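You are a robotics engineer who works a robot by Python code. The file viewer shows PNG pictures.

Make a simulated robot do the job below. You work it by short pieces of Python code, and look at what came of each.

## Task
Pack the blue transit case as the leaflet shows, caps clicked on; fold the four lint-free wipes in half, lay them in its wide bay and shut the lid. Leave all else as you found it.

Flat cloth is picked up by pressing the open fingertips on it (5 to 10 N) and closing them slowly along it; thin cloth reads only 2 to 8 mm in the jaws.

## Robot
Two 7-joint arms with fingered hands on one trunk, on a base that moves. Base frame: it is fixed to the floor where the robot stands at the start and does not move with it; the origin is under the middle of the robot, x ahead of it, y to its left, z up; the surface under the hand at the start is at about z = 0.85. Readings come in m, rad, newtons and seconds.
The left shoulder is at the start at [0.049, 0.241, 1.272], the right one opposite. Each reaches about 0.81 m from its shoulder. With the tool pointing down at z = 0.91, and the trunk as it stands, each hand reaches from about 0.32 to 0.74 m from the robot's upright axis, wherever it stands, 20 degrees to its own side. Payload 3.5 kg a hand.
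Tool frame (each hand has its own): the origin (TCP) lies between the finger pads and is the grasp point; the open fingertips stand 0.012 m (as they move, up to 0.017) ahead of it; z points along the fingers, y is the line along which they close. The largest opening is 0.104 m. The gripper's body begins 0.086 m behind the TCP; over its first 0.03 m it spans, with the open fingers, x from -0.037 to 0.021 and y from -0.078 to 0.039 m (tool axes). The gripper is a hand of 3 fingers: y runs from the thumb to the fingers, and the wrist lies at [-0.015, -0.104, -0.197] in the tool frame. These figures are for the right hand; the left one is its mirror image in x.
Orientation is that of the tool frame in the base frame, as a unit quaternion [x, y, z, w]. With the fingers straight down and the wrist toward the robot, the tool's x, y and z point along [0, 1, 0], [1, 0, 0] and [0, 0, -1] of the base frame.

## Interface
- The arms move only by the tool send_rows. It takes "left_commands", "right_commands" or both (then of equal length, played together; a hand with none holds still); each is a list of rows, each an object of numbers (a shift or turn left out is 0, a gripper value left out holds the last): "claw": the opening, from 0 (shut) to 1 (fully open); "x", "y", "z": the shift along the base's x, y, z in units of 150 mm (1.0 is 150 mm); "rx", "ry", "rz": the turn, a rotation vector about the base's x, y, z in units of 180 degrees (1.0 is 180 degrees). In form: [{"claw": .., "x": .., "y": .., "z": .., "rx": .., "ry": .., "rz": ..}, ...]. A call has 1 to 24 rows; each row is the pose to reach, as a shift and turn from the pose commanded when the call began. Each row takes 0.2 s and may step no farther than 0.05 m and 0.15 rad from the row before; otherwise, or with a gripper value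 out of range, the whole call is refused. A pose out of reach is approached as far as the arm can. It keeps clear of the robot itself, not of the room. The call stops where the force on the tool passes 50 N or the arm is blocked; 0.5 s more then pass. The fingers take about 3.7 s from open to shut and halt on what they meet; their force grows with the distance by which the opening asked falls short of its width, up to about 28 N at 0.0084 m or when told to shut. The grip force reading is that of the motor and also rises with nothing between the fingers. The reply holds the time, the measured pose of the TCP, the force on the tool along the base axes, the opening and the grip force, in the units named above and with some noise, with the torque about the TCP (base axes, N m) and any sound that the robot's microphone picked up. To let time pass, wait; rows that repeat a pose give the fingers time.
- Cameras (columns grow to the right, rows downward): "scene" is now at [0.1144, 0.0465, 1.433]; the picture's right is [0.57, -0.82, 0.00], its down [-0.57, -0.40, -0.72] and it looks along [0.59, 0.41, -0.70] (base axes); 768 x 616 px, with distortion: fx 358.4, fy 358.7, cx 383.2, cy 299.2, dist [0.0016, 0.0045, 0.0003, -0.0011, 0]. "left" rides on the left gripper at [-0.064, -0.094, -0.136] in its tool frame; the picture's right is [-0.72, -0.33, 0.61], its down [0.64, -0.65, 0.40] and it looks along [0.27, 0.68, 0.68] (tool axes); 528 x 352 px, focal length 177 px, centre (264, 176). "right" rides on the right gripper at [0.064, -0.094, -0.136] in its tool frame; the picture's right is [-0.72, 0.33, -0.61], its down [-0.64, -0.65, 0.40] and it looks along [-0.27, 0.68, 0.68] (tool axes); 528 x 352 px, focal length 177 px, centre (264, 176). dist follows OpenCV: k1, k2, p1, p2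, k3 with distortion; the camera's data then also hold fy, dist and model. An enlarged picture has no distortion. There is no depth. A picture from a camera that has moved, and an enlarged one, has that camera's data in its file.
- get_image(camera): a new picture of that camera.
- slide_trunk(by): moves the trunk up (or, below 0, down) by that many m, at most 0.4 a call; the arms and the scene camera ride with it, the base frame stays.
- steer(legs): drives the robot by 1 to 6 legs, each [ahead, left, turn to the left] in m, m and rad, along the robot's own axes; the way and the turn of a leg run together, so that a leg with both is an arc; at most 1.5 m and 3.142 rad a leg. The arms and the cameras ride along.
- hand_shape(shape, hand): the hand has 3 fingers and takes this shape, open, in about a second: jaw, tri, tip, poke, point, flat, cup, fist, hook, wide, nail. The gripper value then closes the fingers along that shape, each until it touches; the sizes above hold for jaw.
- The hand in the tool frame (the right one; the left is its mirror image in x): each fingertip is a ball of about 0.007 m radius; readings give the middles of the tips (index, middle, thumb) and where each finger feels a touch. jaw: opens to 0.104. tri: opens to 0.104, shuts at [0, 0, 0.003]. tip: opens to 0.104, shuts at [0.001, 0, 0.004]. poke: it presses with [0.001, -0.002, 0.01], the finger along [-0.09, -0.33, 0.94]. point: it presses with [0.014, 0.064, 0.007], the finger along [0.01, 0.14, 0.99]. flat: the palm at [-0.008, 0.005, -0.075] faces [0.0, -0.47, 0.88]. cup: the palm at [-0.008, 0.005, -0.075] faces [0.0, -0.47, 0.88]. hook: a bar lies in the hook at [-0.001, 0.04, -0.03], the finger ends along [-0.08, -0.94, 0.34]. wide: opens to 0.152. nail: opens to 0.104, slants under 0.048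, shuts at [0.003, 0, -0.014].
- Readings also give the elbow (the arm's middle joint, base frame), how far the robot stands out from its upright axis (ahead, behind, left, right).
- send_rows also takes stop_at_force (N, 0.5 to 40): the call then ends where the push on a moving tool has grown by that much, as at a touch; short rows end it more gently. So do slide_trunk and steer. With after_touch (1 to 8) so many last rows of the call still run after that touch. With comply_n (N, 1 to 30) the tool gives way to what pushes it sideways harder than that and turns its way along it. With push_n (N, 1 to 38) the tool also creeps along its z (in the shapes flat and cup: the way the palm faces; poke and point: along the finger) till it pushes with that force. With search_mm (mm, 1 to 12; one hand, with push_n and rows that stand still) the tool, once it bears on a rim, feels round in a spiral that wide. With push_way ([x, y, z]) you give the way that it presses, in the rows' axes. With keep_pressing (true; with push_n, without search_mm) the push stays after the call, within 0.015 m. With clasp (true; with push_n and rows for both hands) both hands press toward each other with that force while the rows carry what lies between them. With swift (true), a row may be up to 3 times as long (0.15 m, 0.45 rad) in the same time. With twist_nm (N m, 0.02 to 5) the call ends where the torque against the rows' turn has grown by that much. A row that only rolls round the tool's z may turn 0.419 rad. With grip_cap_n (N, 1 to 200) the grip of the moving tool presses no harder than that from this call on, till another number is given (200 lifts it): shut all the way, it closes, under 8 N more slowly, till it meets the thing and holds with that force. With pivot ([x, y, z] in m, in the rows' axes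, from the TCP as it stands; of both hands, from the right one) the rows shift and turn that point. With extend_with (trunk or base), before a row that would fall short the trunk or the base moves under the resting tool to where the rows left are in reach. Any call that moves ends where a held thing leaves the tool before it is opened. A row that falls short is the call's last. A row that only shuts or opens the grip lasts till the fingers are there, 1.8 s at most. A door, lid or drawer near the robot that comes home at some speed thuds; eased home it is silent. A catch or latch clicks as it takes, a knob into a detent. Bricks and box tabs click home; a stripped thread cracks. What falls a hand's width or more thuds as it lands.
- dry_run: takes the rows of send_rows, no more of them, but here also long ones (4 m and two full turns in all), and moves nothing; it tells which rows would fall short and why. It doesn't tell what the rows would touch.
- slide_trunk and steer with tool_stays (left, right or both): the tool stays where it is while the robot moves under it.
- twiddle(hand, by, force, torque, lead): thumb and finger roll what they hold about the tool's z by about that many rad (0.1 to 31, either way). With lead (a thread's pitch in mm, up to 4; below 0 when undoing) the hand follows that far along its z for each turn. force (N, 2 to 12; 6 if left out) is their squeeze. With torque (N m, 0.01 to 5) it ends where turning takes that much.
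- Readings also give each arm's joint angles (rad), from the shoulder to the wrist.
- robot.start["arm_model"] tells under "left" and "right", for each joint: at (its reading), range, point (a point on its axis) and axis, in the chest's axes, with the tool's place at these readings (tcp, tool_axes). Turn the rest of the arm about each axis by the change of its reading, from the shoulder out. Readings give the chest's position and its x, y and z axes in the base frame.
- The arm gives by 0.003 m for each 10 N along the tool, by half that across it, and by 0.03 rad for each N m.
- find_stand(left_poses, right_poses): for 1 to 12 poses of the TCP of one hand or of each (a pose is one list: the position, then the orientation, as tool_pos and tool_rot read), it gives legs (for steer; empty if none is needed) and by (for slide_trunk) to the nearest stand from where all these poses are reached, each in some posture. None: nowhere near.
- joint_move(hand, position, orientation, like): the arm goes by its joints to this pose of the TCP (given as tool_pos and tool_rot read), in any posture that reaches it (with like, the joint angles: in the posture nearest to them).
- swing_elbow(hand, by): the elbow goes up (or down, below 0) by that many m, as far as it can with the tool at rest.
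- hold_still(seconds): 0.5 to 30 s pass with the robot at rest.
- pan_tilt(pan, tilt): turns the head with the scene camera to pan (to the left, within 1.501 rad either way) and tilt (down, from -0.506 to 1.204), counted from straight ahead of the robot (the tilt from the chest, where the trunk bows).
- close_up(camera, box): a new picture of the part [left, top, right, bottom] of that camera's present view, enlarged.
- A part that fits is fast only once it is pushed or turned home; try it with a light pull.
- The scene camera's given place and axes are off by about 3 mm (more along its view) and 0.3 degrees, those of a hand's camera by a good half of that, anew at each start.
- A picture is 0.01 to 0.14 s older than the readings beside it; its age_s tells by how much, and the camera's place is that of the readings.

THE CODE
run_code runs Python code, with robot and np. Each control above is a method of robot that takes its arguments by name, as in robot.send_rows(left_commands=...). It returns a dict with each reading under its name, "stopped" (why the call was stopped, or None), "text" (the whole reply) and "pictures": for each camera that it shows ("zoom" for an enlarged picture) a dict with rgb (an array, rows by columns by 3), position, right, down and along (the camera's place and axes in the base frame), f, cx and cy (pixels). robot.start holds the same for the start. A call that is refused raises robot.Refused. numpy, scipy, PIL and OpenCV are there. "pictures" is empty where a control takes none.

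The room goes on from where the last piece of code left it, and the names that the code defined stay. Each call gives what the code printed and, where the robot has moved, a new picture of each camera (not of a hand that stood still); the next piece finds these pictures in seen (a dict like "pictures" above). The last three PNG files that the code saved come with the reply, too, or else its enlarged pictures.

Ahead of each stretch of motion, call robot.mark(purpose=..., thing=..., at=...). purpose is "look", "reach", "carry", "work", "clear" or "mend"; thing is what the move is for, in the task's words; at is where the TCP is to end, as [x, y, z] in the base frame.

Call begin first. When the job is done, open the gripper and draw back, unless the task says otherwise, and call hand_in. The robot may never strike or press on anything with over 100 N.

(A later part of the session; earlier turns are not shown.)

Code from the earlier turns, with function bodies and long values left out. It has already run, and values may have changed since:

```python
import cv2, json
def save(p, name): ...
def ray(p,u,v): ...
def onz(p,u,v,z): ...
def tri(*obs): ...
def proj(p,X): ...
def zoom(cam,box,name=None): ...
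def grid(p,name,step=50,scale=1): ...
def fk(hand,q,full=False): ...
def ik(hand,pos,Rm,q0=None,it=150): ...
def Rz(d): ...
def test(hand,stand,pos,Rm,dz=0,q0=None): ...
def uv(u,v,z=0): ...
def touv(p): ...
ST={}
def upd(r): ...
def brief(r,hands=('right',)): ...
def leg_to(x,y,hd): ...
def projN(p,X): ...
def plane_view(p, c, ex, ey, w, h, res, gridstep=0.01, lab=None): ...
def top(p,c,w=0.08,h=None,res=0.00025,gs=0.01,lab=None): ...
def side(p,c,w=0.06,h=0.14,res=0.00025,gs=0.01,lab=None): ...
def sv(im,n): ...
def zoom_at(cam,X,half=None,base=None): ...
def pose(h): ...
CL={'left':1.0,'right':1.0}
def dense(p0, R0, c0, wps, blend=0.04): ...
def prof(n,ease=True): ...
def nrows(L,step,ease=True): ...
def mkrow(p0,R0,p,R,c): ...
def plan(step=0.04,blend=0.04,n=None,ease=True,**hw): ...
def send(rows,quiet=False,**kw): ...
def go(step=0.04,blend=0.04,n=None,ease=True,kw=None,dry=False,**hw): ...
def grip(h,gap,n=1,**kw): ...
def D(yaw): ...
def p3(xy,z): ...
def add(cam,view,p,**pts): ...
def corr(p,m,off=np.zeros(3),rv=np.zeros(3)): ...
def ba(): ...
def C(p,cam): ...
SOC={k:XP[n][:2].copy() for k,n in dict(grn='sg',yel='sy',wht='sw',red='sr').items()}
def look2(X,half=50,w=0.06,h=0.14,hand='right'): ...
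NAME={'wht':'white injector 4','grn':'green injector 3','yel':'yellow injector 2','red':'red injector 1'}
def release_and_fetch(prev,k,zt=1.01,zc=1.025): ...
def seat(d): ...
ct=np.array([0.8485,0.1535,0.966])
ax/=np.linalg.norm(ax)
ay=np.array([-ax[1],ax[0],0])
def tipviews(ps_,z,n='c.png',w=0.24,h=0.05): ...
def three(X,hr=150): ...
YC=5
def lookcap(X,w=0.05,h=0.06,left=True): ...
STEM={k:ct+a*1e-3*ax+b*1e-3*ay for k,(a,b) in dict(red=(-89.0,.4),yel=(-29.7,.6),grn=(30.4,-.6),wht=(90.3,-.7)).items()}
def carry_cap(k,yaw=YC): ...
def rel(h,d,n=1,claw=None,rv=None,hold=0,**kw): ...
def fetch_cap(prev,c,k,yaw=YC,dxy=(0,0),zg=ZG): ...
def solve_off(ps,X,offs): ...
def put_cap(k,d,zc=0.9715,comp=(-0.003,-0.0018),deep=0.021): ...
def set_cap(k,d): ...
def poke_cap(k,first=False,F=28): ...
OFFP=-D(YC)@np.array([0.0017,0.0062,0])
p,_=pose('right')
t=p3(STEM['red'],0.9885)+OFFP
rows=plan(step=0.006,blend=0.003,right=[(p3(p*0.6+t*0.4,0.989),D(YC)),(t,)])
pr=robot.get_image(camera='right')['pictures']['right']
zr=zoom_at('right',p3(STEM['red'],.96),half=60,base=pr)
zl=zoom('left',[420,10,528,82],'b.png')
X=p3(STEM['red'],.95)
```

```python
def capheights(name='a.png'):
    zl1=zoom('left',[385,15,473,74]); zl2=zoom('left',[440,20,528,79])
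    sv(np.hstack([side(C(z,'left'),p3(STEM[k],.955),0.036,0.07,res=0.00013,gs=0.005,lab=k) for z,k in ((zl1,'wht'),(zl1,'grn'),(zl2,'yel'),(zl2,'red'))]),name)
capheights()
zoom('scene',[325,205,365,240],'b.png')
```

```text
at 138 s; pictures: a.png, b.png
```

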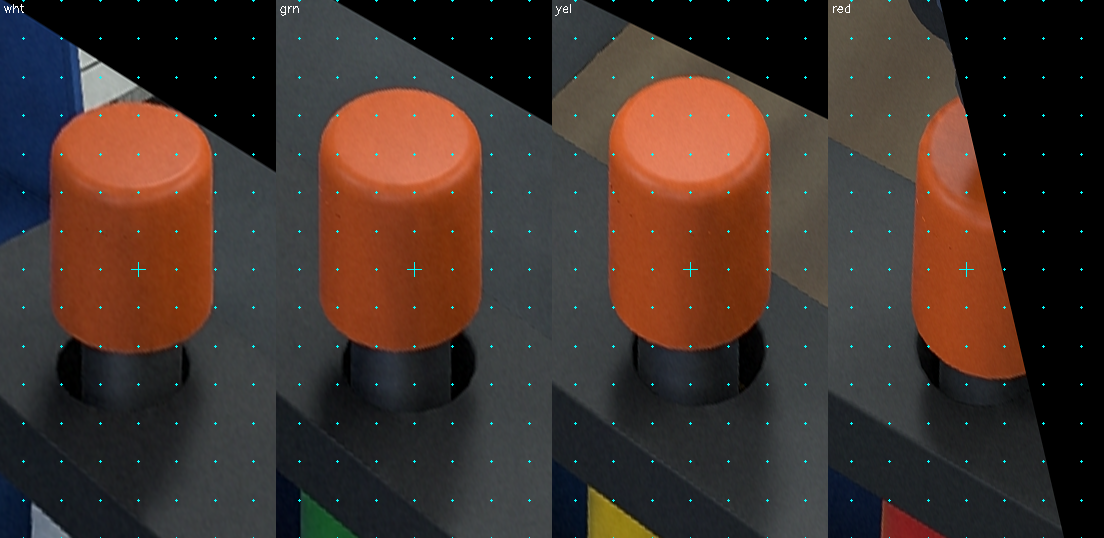

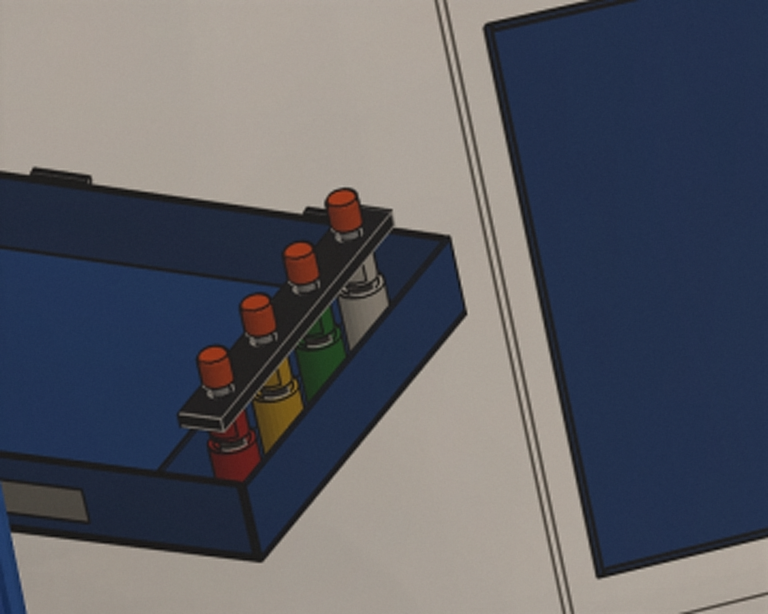

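```python
zl1=zoom('left',[440,40,528,99],'b.png'); zl2=zoom('left',[395,35,483,94])
sv(np.hstack([side(C(z,'left'),p3(SOC[k],.92),0.044,0.09,res=0.00016,gs=0.005,lab=k) for z,k in ((zl2,'wht'),(zl2,'grn'),(zl1,'yel'),(zl1,'red'))]),'a.png')
zoom('scene',[305,340,365,388],'c.png')
```

```text
at 138 s; pictures: b.png, a.png, c.png
```

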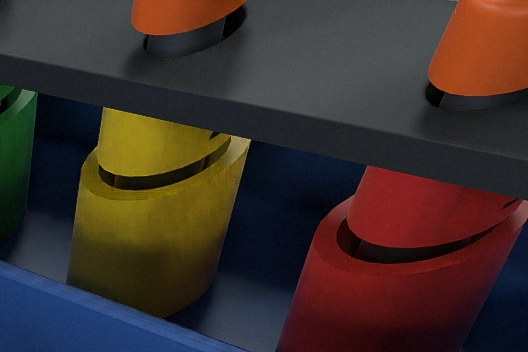

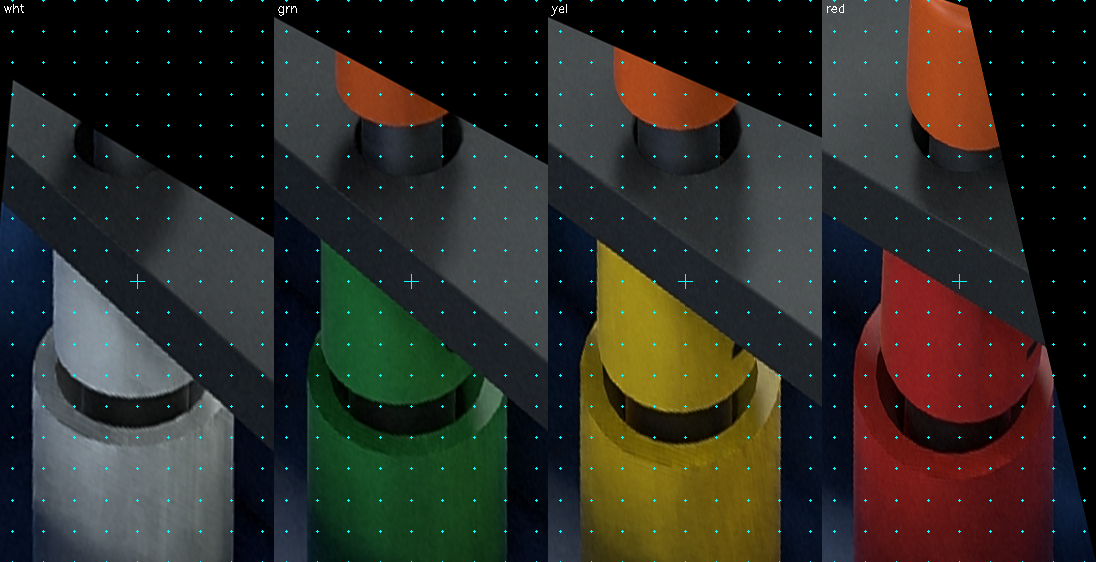

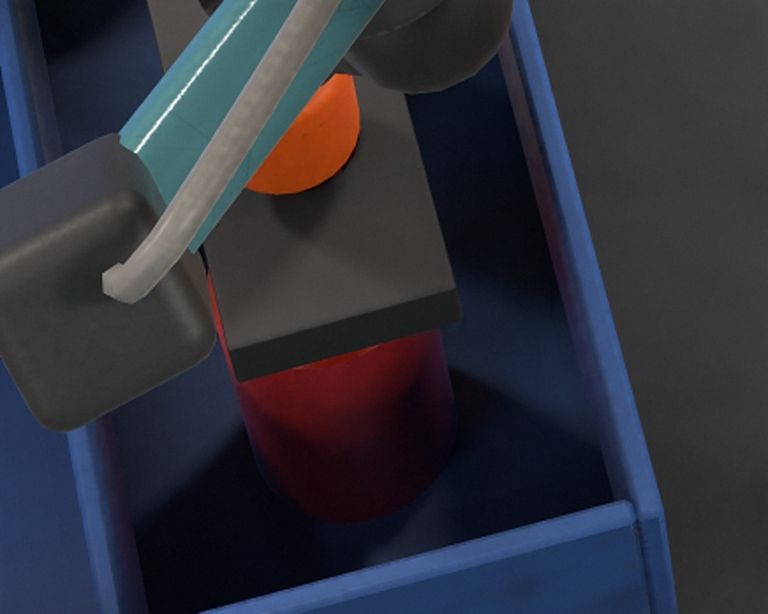

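```python
zf=zoom('scene',[295,160,415,256],'b.png')
```

```text
at 138 s; pictures: b.png
```

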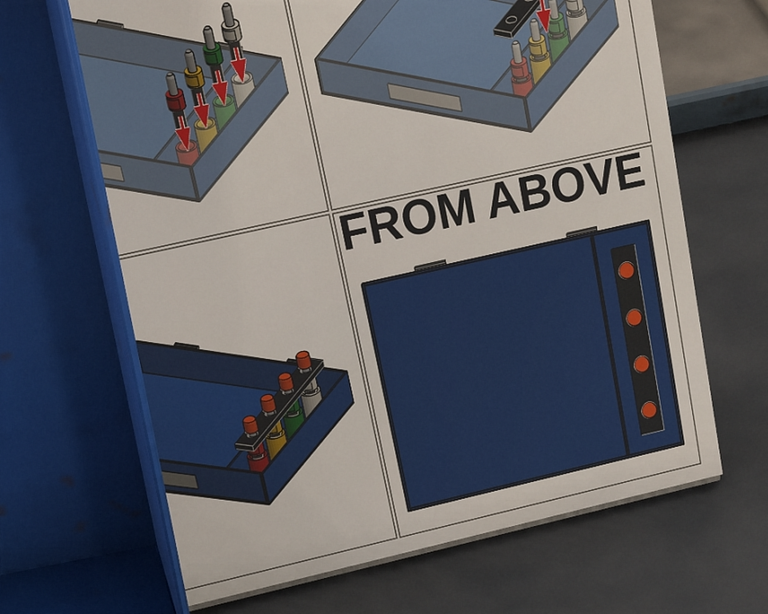

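```python
src=np.float32([[363,284],[648,222],[683,443],[409,510]]); dst=np.float32([[0,0],[370,0],[370,288],[0,288]])
Hm=cv2.getPerspectiveTransform(src,dst)
T=np.array([[5.5,0,5.5*185],[0,5.5,-5.5*50],[0,0,1]])
im=cv2.warpPerspective(np.asarray(zf['rgb']).astype(np.uint8),T@Hm,(960,1150),flags=cv2.INTER_CUBIC)
im=np.clip(im.astype(float)*1.5,0,255).astype(np.uint8)
sv(im,'a.png')
```

```text
at 138 s; pictures: a.png
```

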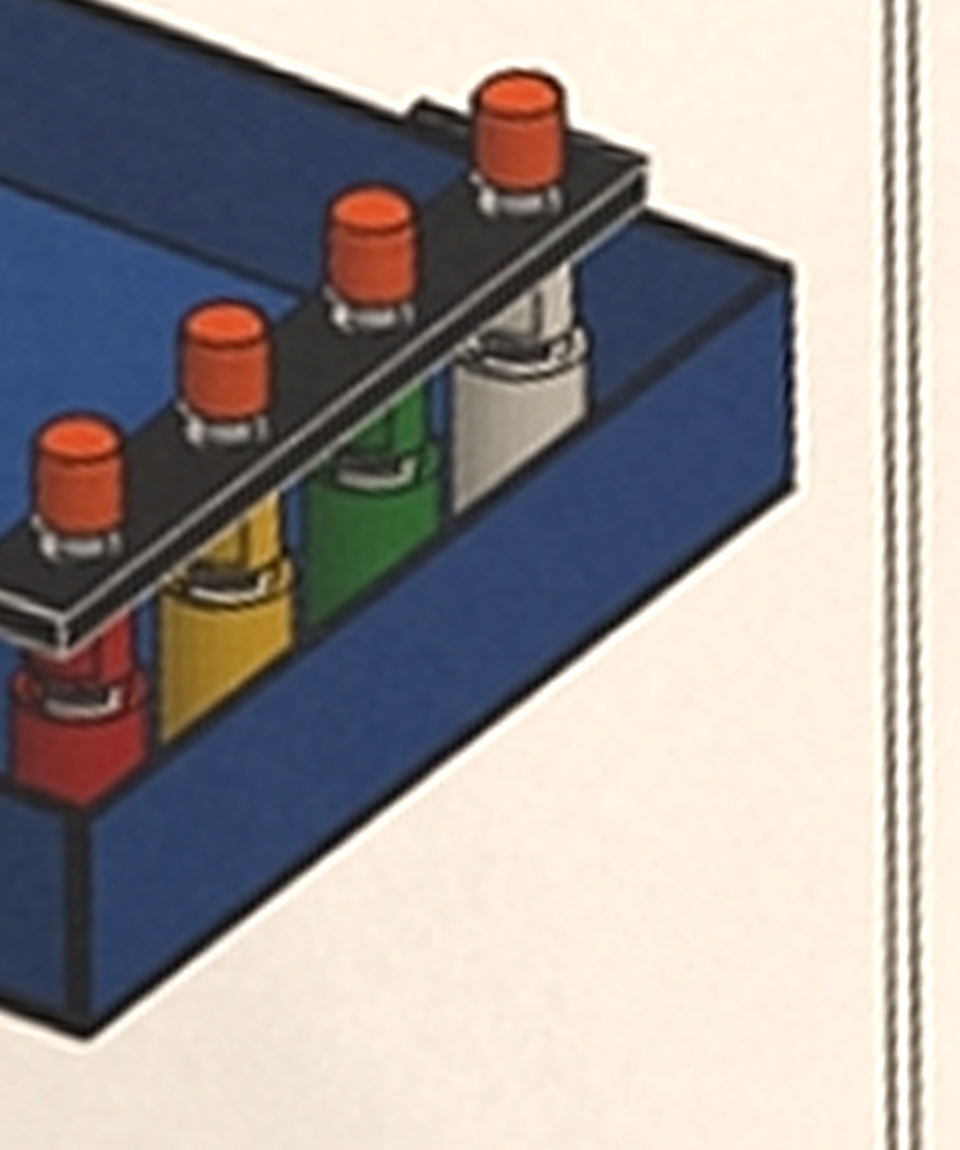

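```python
t=p3(STEM['yel'],1.02)
robot.mark(purpose='reach',thing='cap on yellow injector 2',at=p3(t,0.985).tolist())
p,_=pose('right')
rows=plan(step=0.025,blend=0.015,right=[(p3(p,1.015),D(YC)),(t,)])
for x in rows['right']: x.pop('claw')
r=send(rows)
r=upd(robot.hand_shape(shape='tri',hand='right')); print(ST['right_fingertips'],ST['right_finger_gap'])
pr=robot.get_image(camera='right')['pictures']['right']
zr=zoom_at('right',p3((STEM['red']+STEM['yel'])/2,.97),half=90,base=pr); save(zr,'a.png')
zs=zoom_at('scene',p3(STEM['red'],.96)); save(zs,'b.png')
zl=zoom('left',[395,0,528,90])
tipviews([(zr,'right'),(zs,'scene'),(zl,'left')],0.9725,'c.png')
```

```text
t=139.8 stop=None | right pos [0.8206 0.1638 1.0202] F [-0.3  0.4  1.1] T [-0.09  0.02 -0.03] gap 0.0000 gf 0.1
[[0.008, 0.0518, 0.0052], [-0.0095, 0.0556, 0.0045], [0.0001, -0.0563, 0.0033]] 0.0965
at 141 s; pictures: scene, right, a.png, b.png, c.png
```

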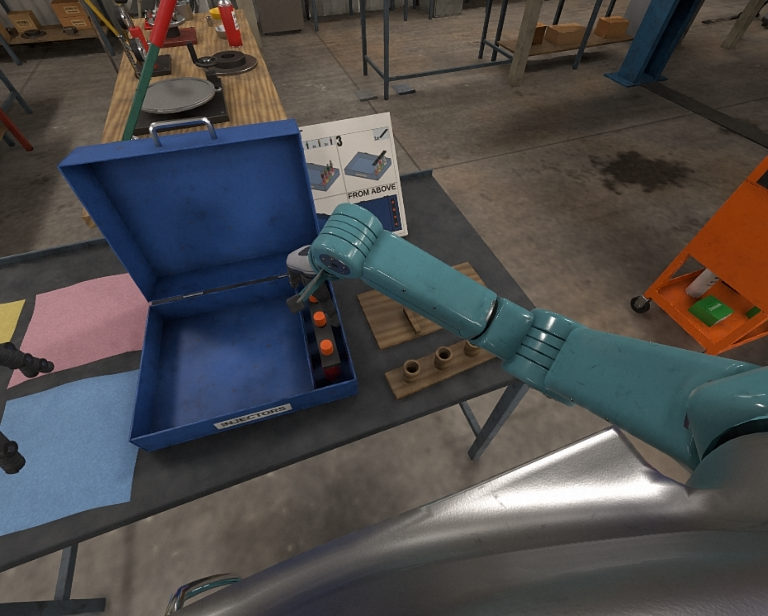

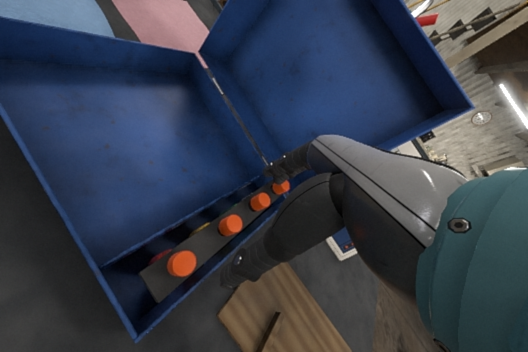

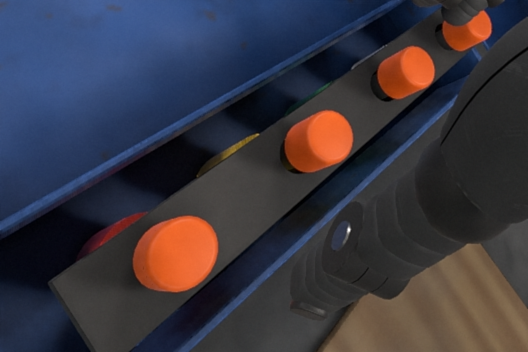

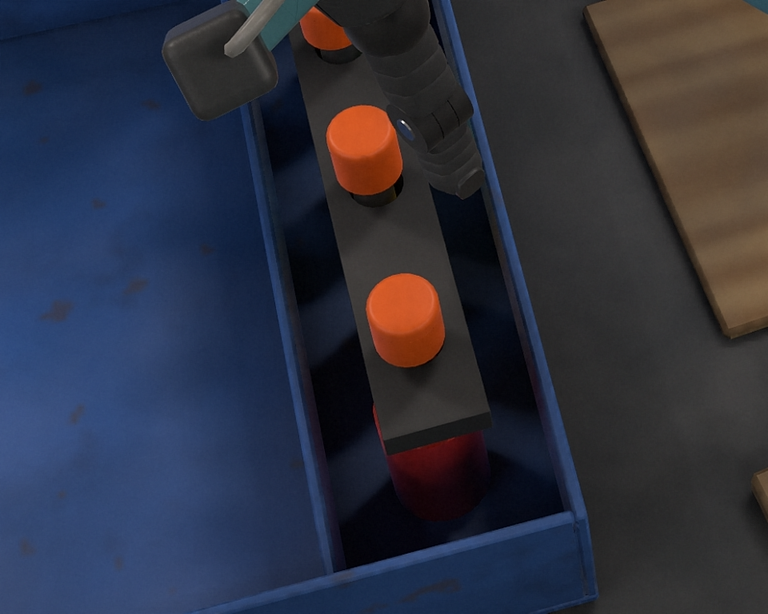

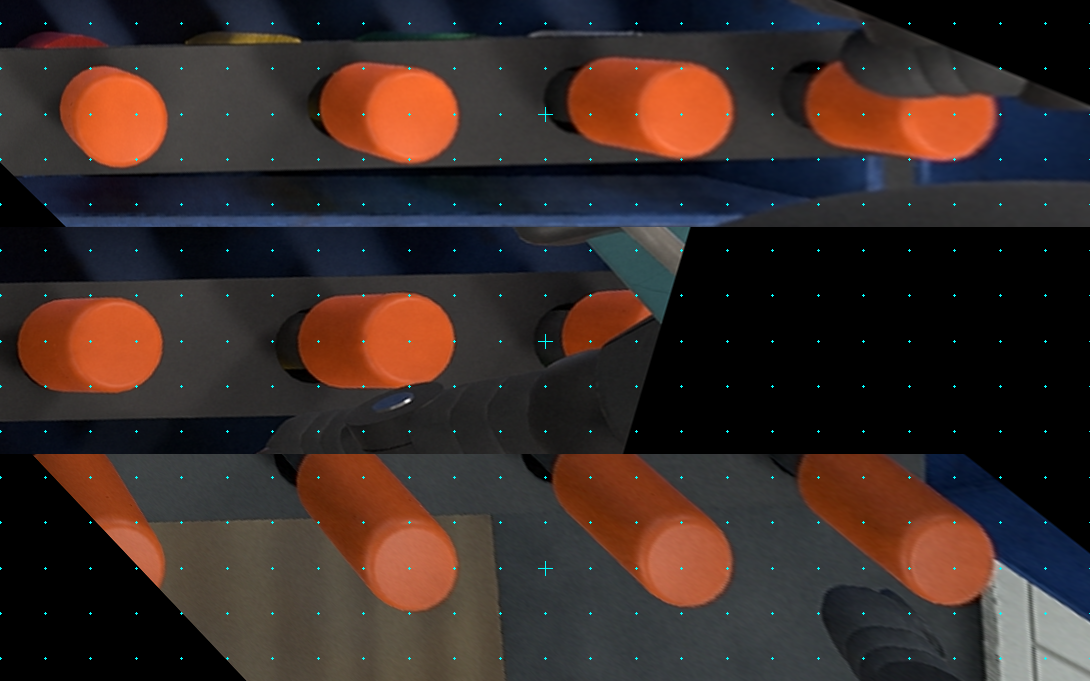

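```python
capheights('d.png')
CT={'yel':ct-0.0295*ax+0.0001*ay,'grn':ct+0.0307*ax+0.0012*ay,'wht':ct+0.0885*ax+0.0012*ay,'red':ct-0.0933*ax-0.001*ay}
CL['right']=1.0
t=p3(CT['yel'],0.992)-D(YC)@np.array([-0.001,0.001,0])
rows=plan(step=0.01,n=12,right=[(t,D(YC),0.0)])
for x in rows['right']: x['claw']=0.0
r=send(rows,grip_cap_n=200)
r=grip('right',0.0); print(ST['right_fingertips'])
ps=lookcap(p3(CT['yel'],0.975))
capheights('a.png')
```

```text
t=144.1 stop=None | right pos [0.8202 0.1633 0.9924] F [-0.2  0.8  0.4] T [-0.12  0.01 -0.04] gap 0.0479 gf 0.0
t=144.9 stop=None | right pos [0.8203 0.1634 0.9925] F [-0.1  0.6  0.3] T [-0.09  0.   -0.04] gap 0.0356 gf 0.0
[[0.0076, 0.0554, 0.005], [-0.0085, 0.0027, 0.0041], [0.0, -0.0186, 0.0044]]
at 146 s; pictures: scene, right, b.png, c.png, a.png
```

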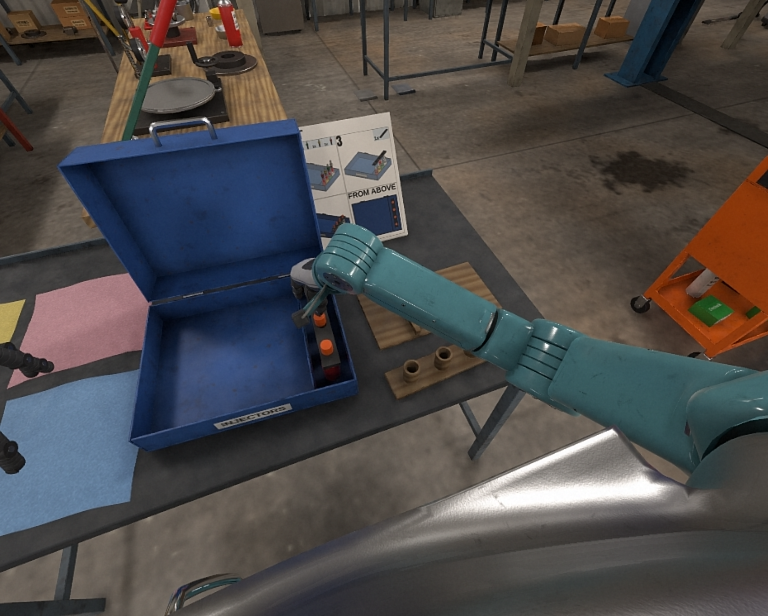

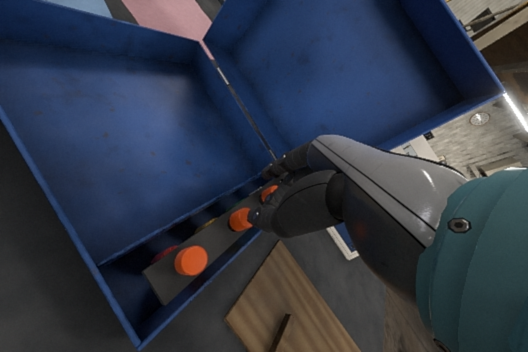

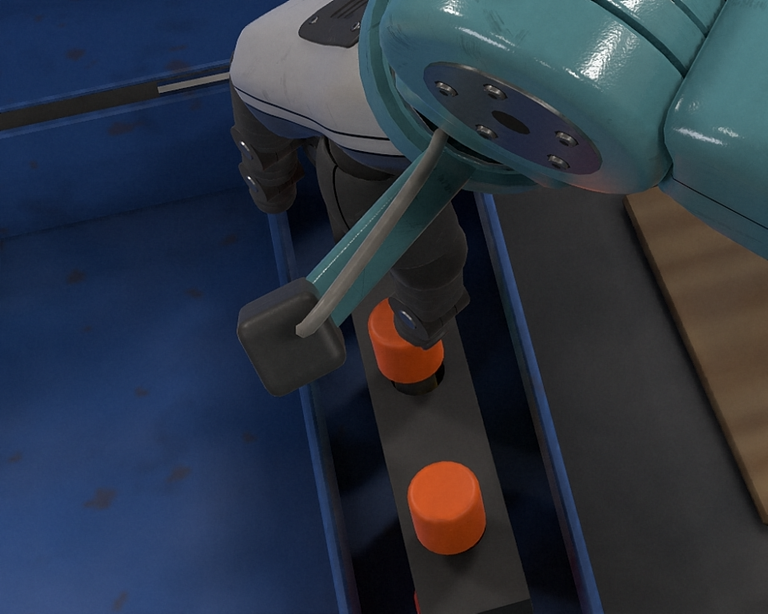

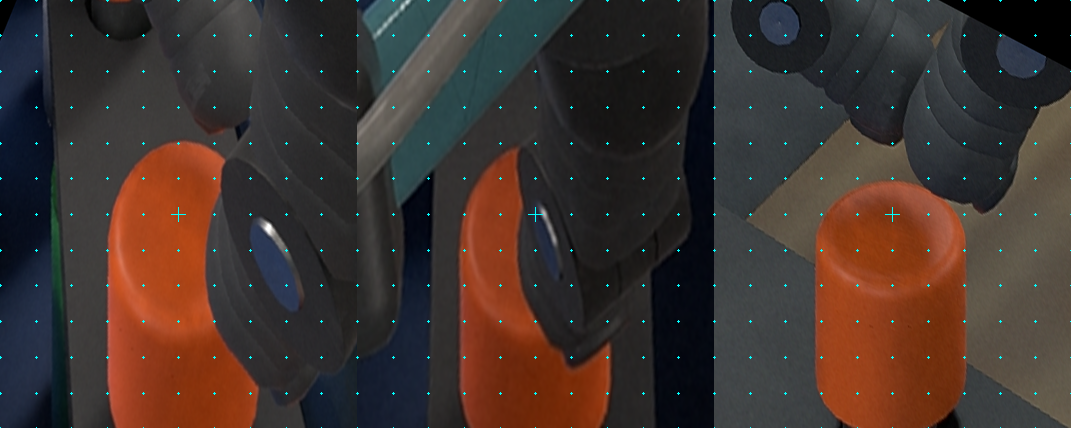

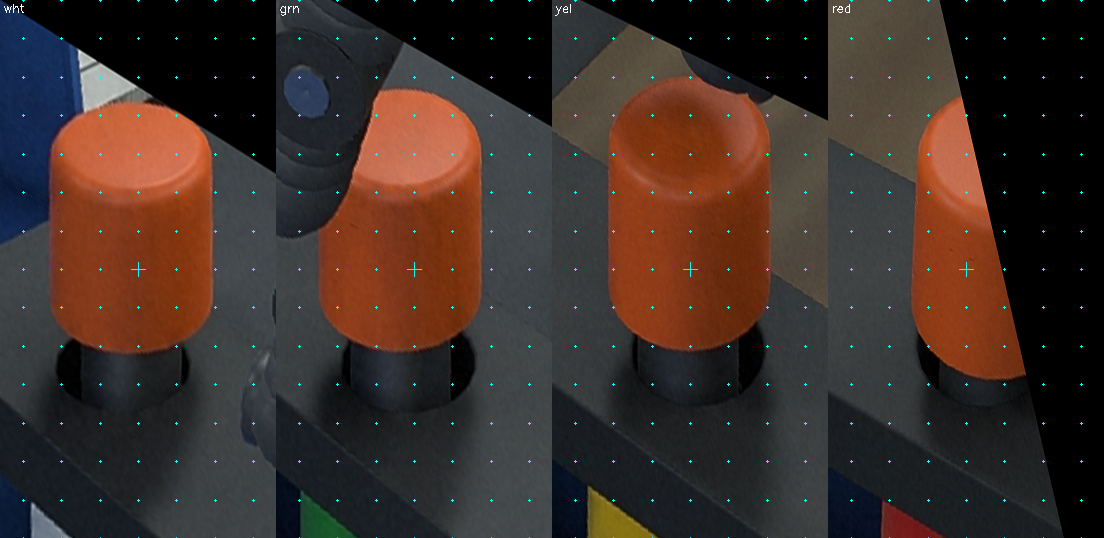

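```python
r0=robot.get_image(camera='right'); print(r0['text']); print(r['text'])
zl=zoom('left',[380,0,528,100],'a.png')
```

```text
taken
time: 144.9
left_tool_pos: [0.7937, 0.5309, 1.1065]
left_tool_rot: [0.792, 0.611, 0.0, 0.0]
left_ft_force: [0.1, -0.3, 0.3]
left_mean force: [0.26, -0.36, 0.25]
left_wrist_torque: [0.04, 0.04, 0.03]
left_finger_gap: 0.1037
left_gripper_force: 0.0
left_shape: jaw
left_fingertips: [[-0.0054, 0.0577, 0.0032], [0.0109, 0.0588, 0.0039], [-0.0005, -0.0582, 0.0024]]
left_joint angles: [0.173, 0.784, -0.005, 2.407, 0.665, -1.696, 0.559]
left_elbow: [0.548, 0.749, 1.145]
right_tool_pos: [0.8203, 0.1634, 0.9925]
right_tool_rot: [0.676, 0.737, 0.001, 0.002]
right_ft_force: [-0.1, 0.6, 0.3]
right_mean force: [-0.02, 0.64, 0.53]
right_wrist_torque: [-0.09, 0.0, -0.04]
right_finger_gap: 0.0356
right_gripper_force: 0.0
right_shape: tri
right_fingertips: [[0.0076, 0.0554, 0.005], [-0.0085, 0.0027, 0.0041], [0.0, -0.0186, 0.0044]]
right_joint angles: [0.642, 0.223, -0.798, 1.656, 0.288, -1.337, 0.497]
right_elbow: [0.485, -0.001, 1.119]
right joints allow a turn about the tool's z of: [1.396, -1.745]
trunk travel left (down, up): [-0.449, 0.305]
robot x, y, heading: [0.3465, 0.3339, -0.256]
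stands out: [0.56, 0.24, 0.53, 0.36]
chest position: [0.3583, 0.3295, 1.3543]
chest axes: [[0.9666, -0.2532, -0.0396], [0.2534, 0.9674, 0.0], [0.0383, -0.01, 0.9992]]
head pan, tilt: [-0.351, 0.901]
at 148 s; pictures: a.png
```

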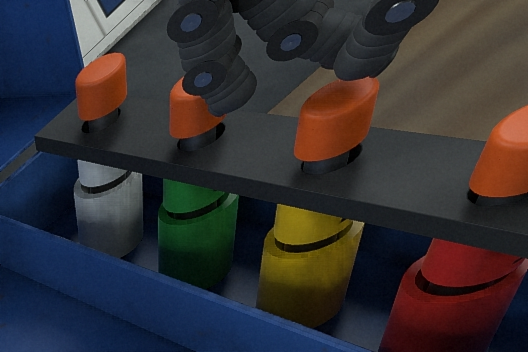

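```python
robot.mark(purpose='mend',thing='cap on yellow injector 2',at=ST['right_tool_pos'])
r=grip('right',0.05); print(ST['right_fingertips'])
r=grip('right',0.0); print(ST['right_fingertips'])
```

```text
t=149.2 stop=None | right pos [0.8203 0.1633 0.9925] F [-0.1  0.7  0.7] T [-0.11  0.04 -0.04] gap 0.0493 gf 0.0
[[0.0084, 0.0313, 0.0043], [-0.0089, 0.0313, 0.0044], [0.0003, -0.0327, 0.0038]]
t=151.3 stop=None | right pos [0.8203 0.1633 0.9925] F [-0.1  0.6  0.6] T [-0.09  0.03 -0.04] gap 0.0000 gf 13.3
[[0.0084, 0.0025, 0.0051], [-0.0089, 0.0029, 0.0028], [-0.0003, -0.004, 0.002]]
at 151 s; pictures: scene, right
```

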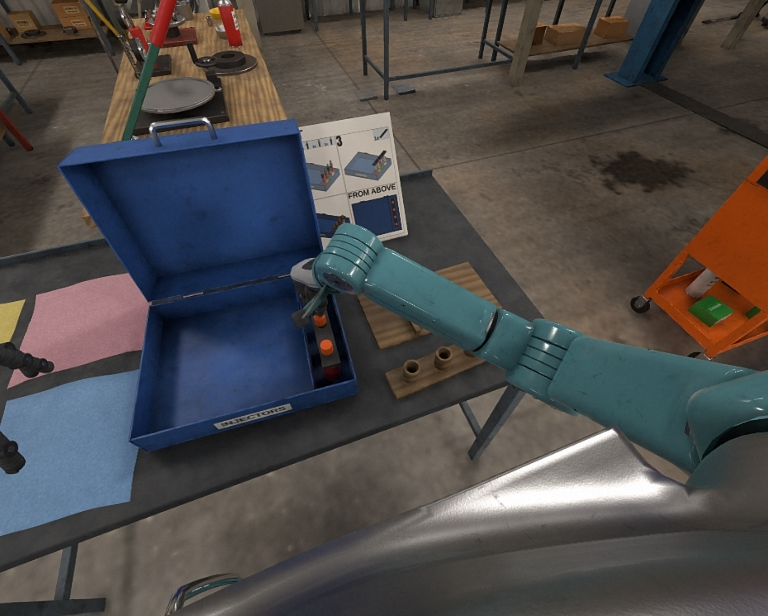

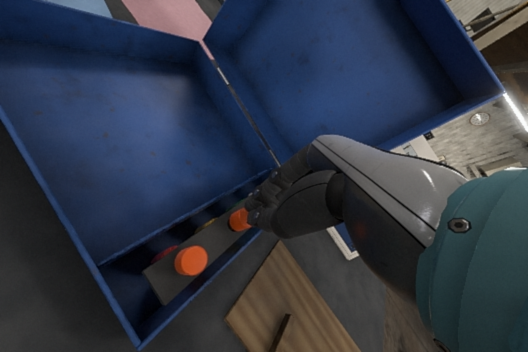

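```python
r=upd(robot.hold_still(seconds=0.5)); brief(r); print(ST['right_fingertips'])
ps=lookcap(p3(CT['yel'],0.982))
```

```text
t=151.8 stop=None | right pos [0.8203 0.1633 0.9925] F [0.1 0.5 0.6] T [-0.09  0.05 -0.02] gap 0.0000 gf 2.6
[[0.0084, 0.0041, 0.0038], [-0.0089, 0.0049, 0.0023], [-0.0003, -0.0054, 0.0013]]
at 152 s; pictures: scene, a.png, b.png, c.png
```

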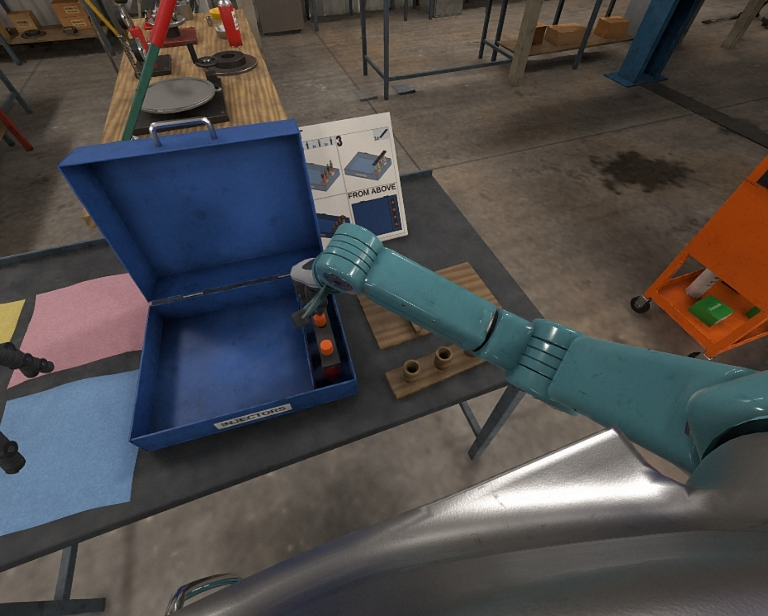

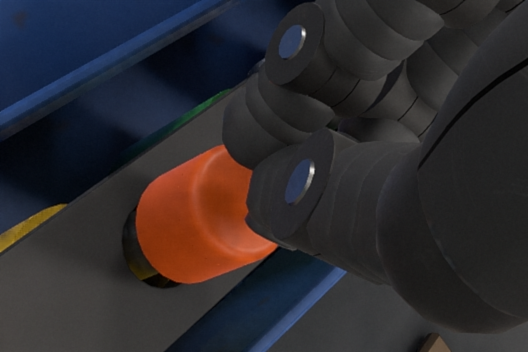

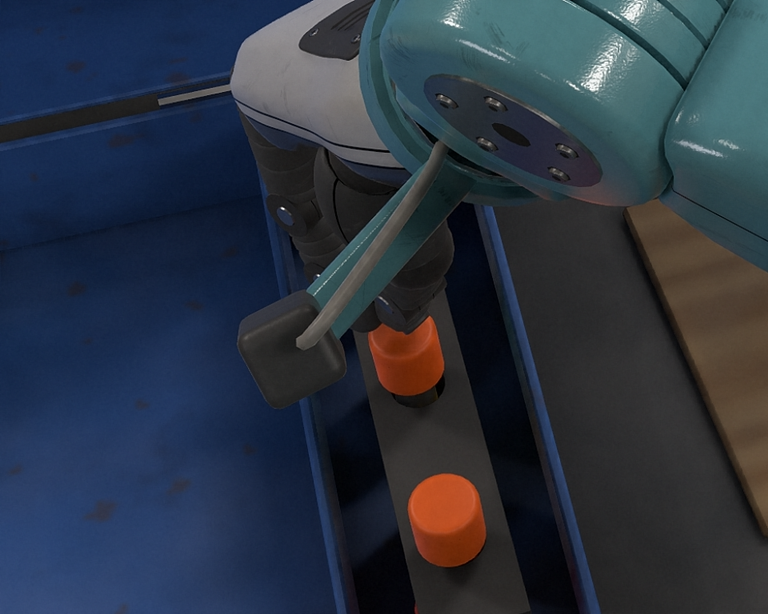

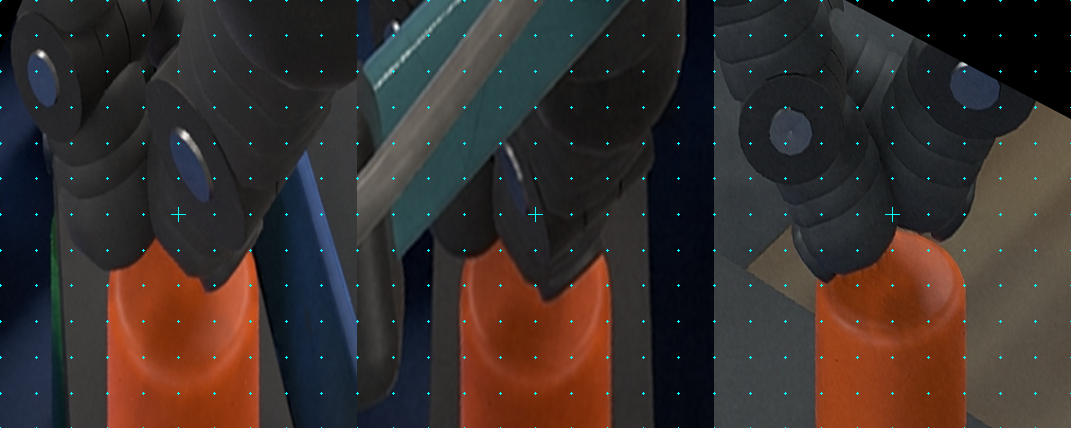

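```python
robot.mark(purpose='work',thing='cap on yellow injector 2',at=p3(CT['yel'],0.982).tolist())
def press_rows(d0,dz0,comp,deep,n):
    rows=[]
    for i in (1,2):
        x=np.array([d0[0],d0[1],dz0])*i/2/0.15; rows.append(dict(x=float(x[0]),y=float(x[1]),z=float(x[2])))
    for i in range(1,n+1):
        x=(np.array([d0[0],d0[1],dz0])+np.array([comp[0],comp[1],-deep])*i/n)/0.15; rows.append(dict(x=float(x[0]),y=float(x[1]),z=float(x[2])))
    return {'right':rows}
p,_=pose('right'); t=CT['yel']-D(YC)@np.array([0.001,0.0012,0])
r=send(press_rows(t-p,0.984-p[2],(-0.003,-0.0015),0.016,7),stop_at_force=28); print(r['stopped'],ST['right_fingertips'])
ps=lookcap(p3(CT['yel'],0.968))
```

```text
t=154.2 stop=None | right pos [0.8196 0.163  0.9818] F [ 0.7  0.1 23.6] T [ 0.1  -0.08 -0.03] gap 0.0000 gf 12.2 | right_touch: [[0.0075, 0.002, 0.0077], None, None] | heard: snap
None [[0.0086, -0.0011, 0.0032], [-0.0107, 0.0029, 0.0026], [-0.0012, -0.0012, -0.0003]]
at 154 s; pictures: scene, right, a.png, b.png, c.png
```

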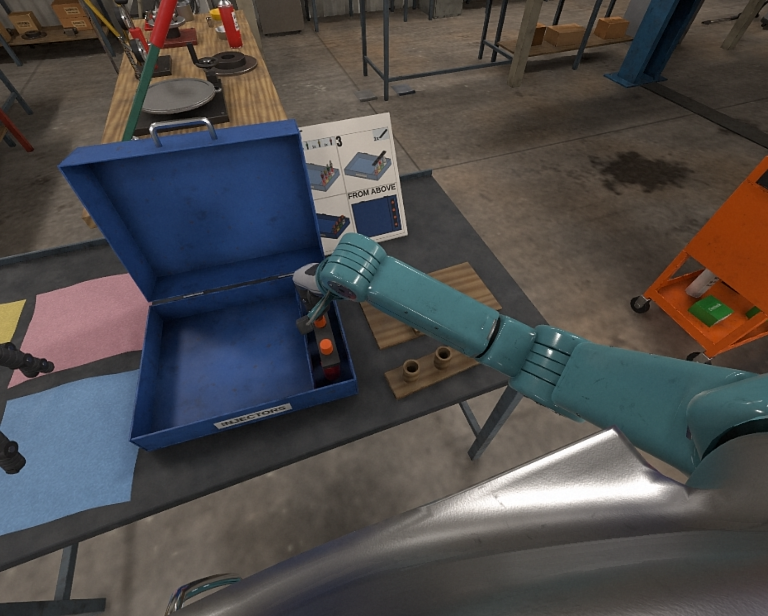

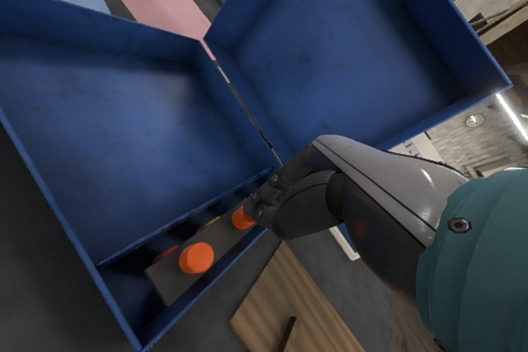

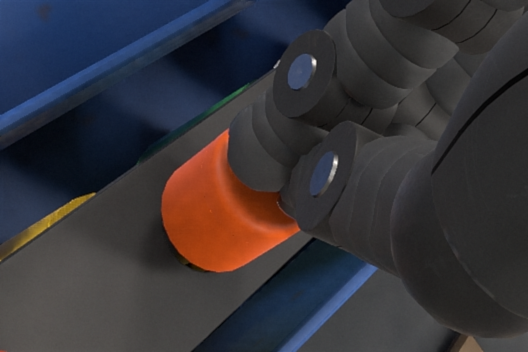

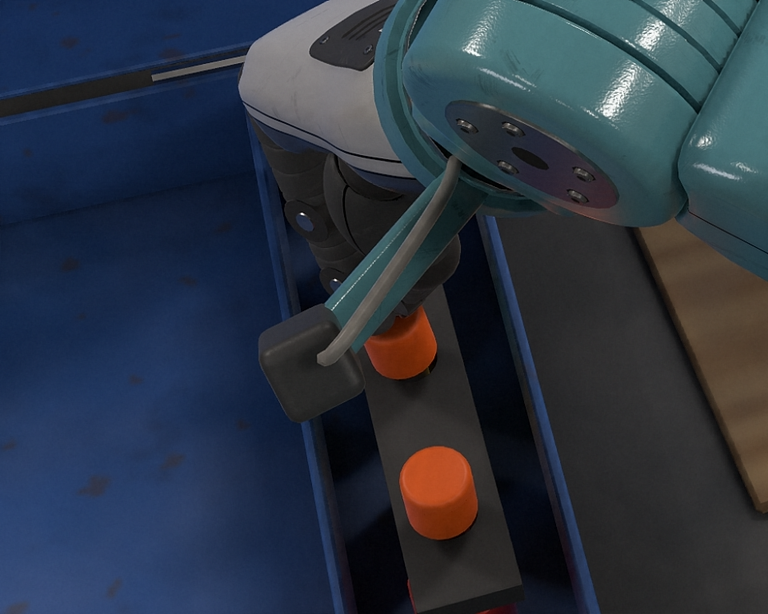

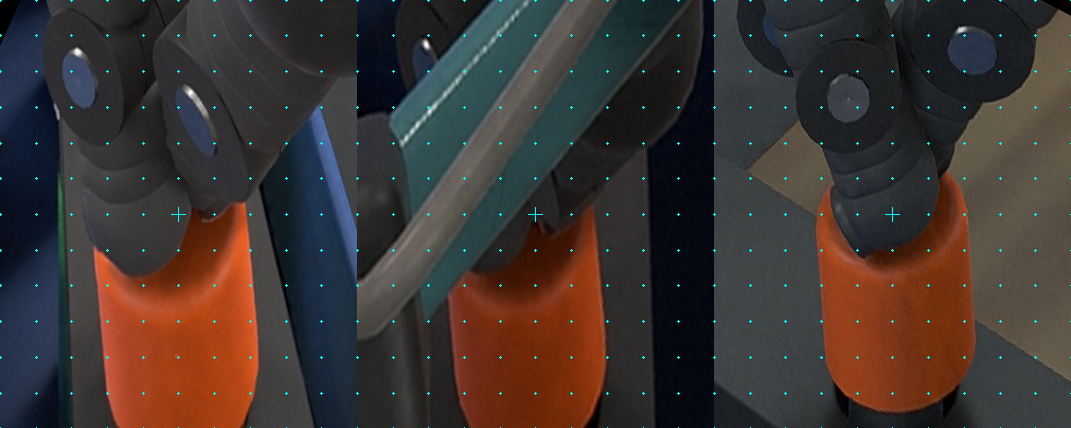

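```python
cmd=np.array([t[0]-0.003,t[1]-0.0015,0.968]); p,Rr=pose('right')
tg=p3(CT['grn'],0.989)-D(YC)@np.array([0.006,0.002,0])
robot.mark(purpose='reach',thing='cap on green injector 3',at=tg.tolist())
f,Ln=dense(cmd,D(YC),0,[(np.array([t[0],t[1],0.997]),),(p3(tg,0.997),),(tg,)],0.008)
n=nrows(Ln,0.015)
rows=[mkrow(cmd,D(YC),*f(s*Ln)) for s in prof(n)]
r=send({'right':rows}); print(tg,ST['right_fingertips'])
ps=lookcap(p3(CT['grn'],0.975)); capheights('a.png')
```

```text
t=156.3 stop=None | right pos [0.8762 0.1389 0.9885] F [-0.5  0.7  0.7] T [-0.11 -0.03 -0.05] gap 0.0000 gf 13.5
[0.8765 0.1388 0.989 ] [[0.0106, -0.0027, 0.0016], [-0.0115, 0.0013, 0.001], [-0.0004, 0.0023, -0.0031]]
at 156 s; pictures: scene, right, b.png, c.png, a.png
```

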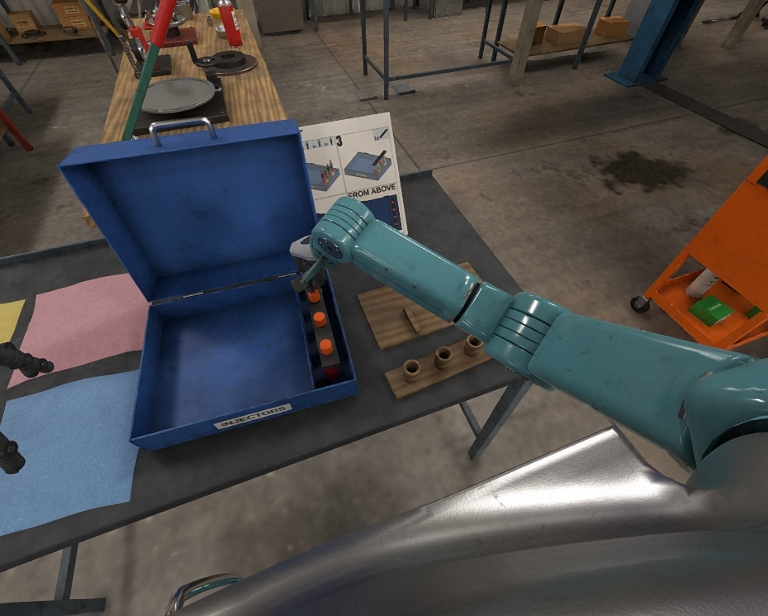

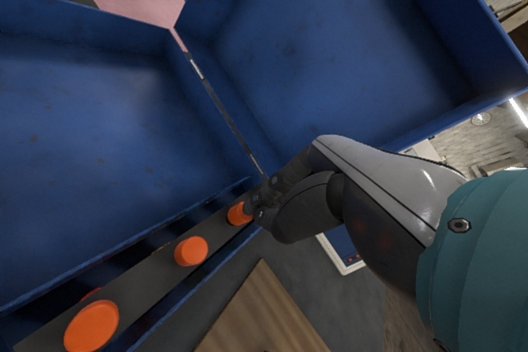

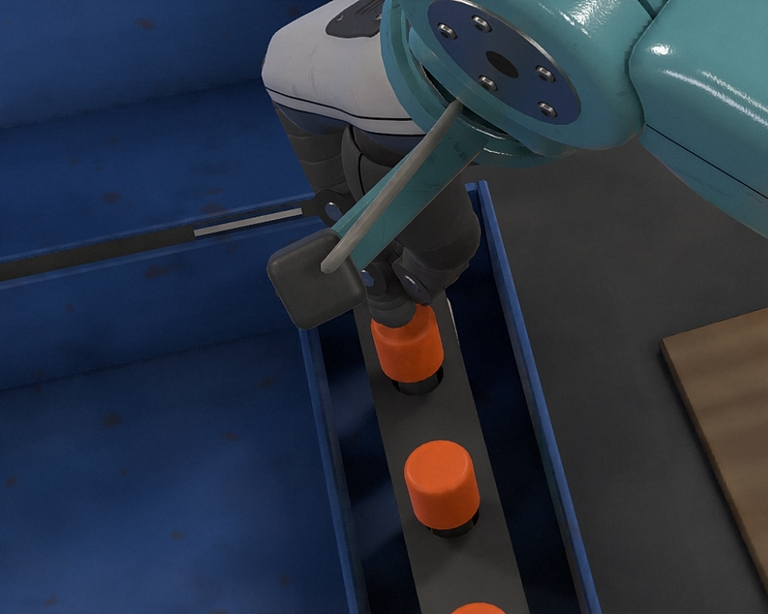

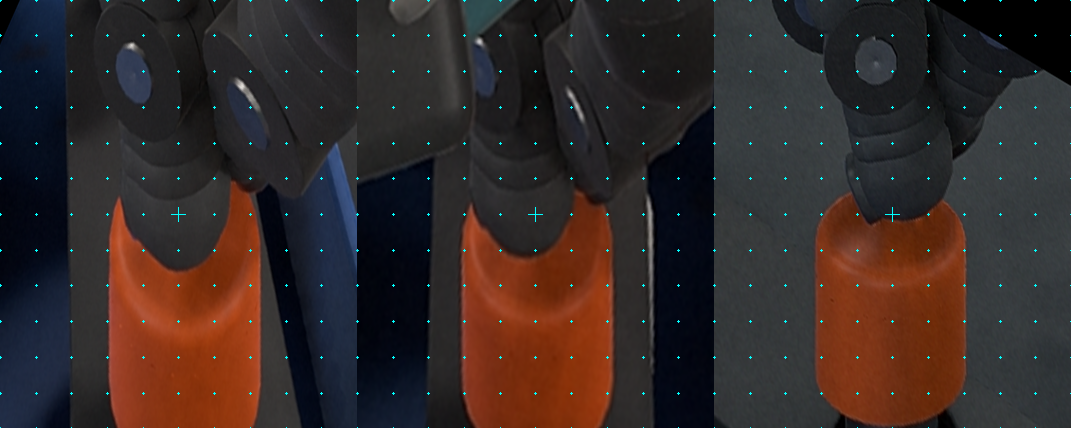

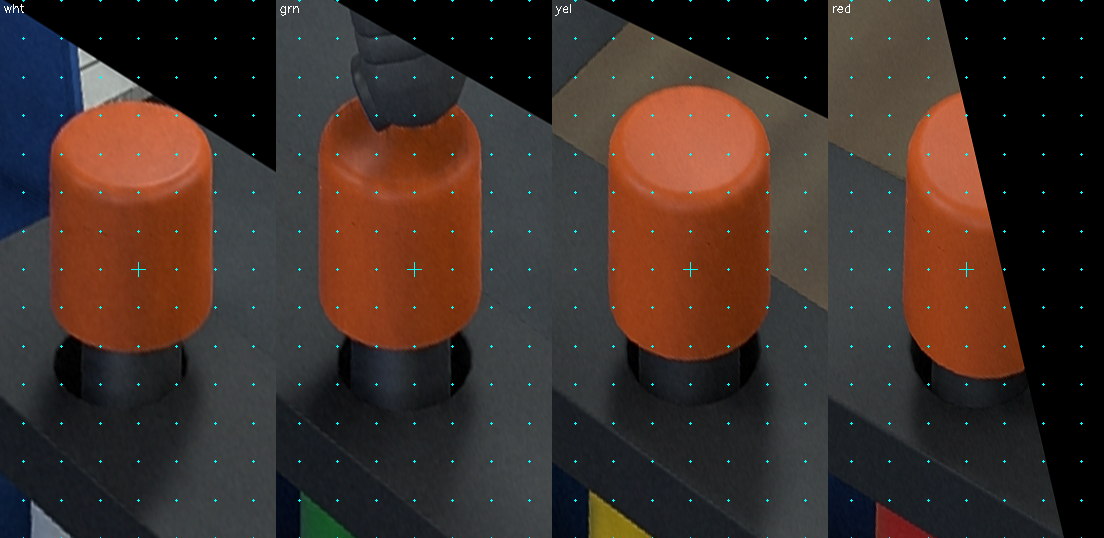

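```python
robot.mark(purpose='work',thing='cap on green injector 3',at=p3(tg,0.98).tolist())
p,_=pose('right')
r=send(press_rows((0.0005,-0.0015),0.9825-p[2],(-0.003,-0.0015),0.0175,7),stop_at_force=28); print(r['stopped'],ST['right_fingertips'])
cmd=p+np.array([0.0005-0.003,-0.003,0]); cmd[2]=0.9825-0.0175
ps=lookcap(p3(CT['grn'],0.968))
```

```text
t=158.7 stop=None | right pos [0.8781 0.1381 0.981 ] F [ 1.5  0.8 23.8] T [ 0.06  0.06 -0.05] gap 0.0018 gf 27.8 | right_touch: [[0.0052, -0.0025, 0.007], None, None] | heard: snap
None [[0.0079, -0.0046, 0.0012], [-0.0104, -0.0008, 0.0023], [-0.0023, -0.0078, -0.0008]]
at 159 s; pictures: scene, right, a.png, b.png, c.png
```

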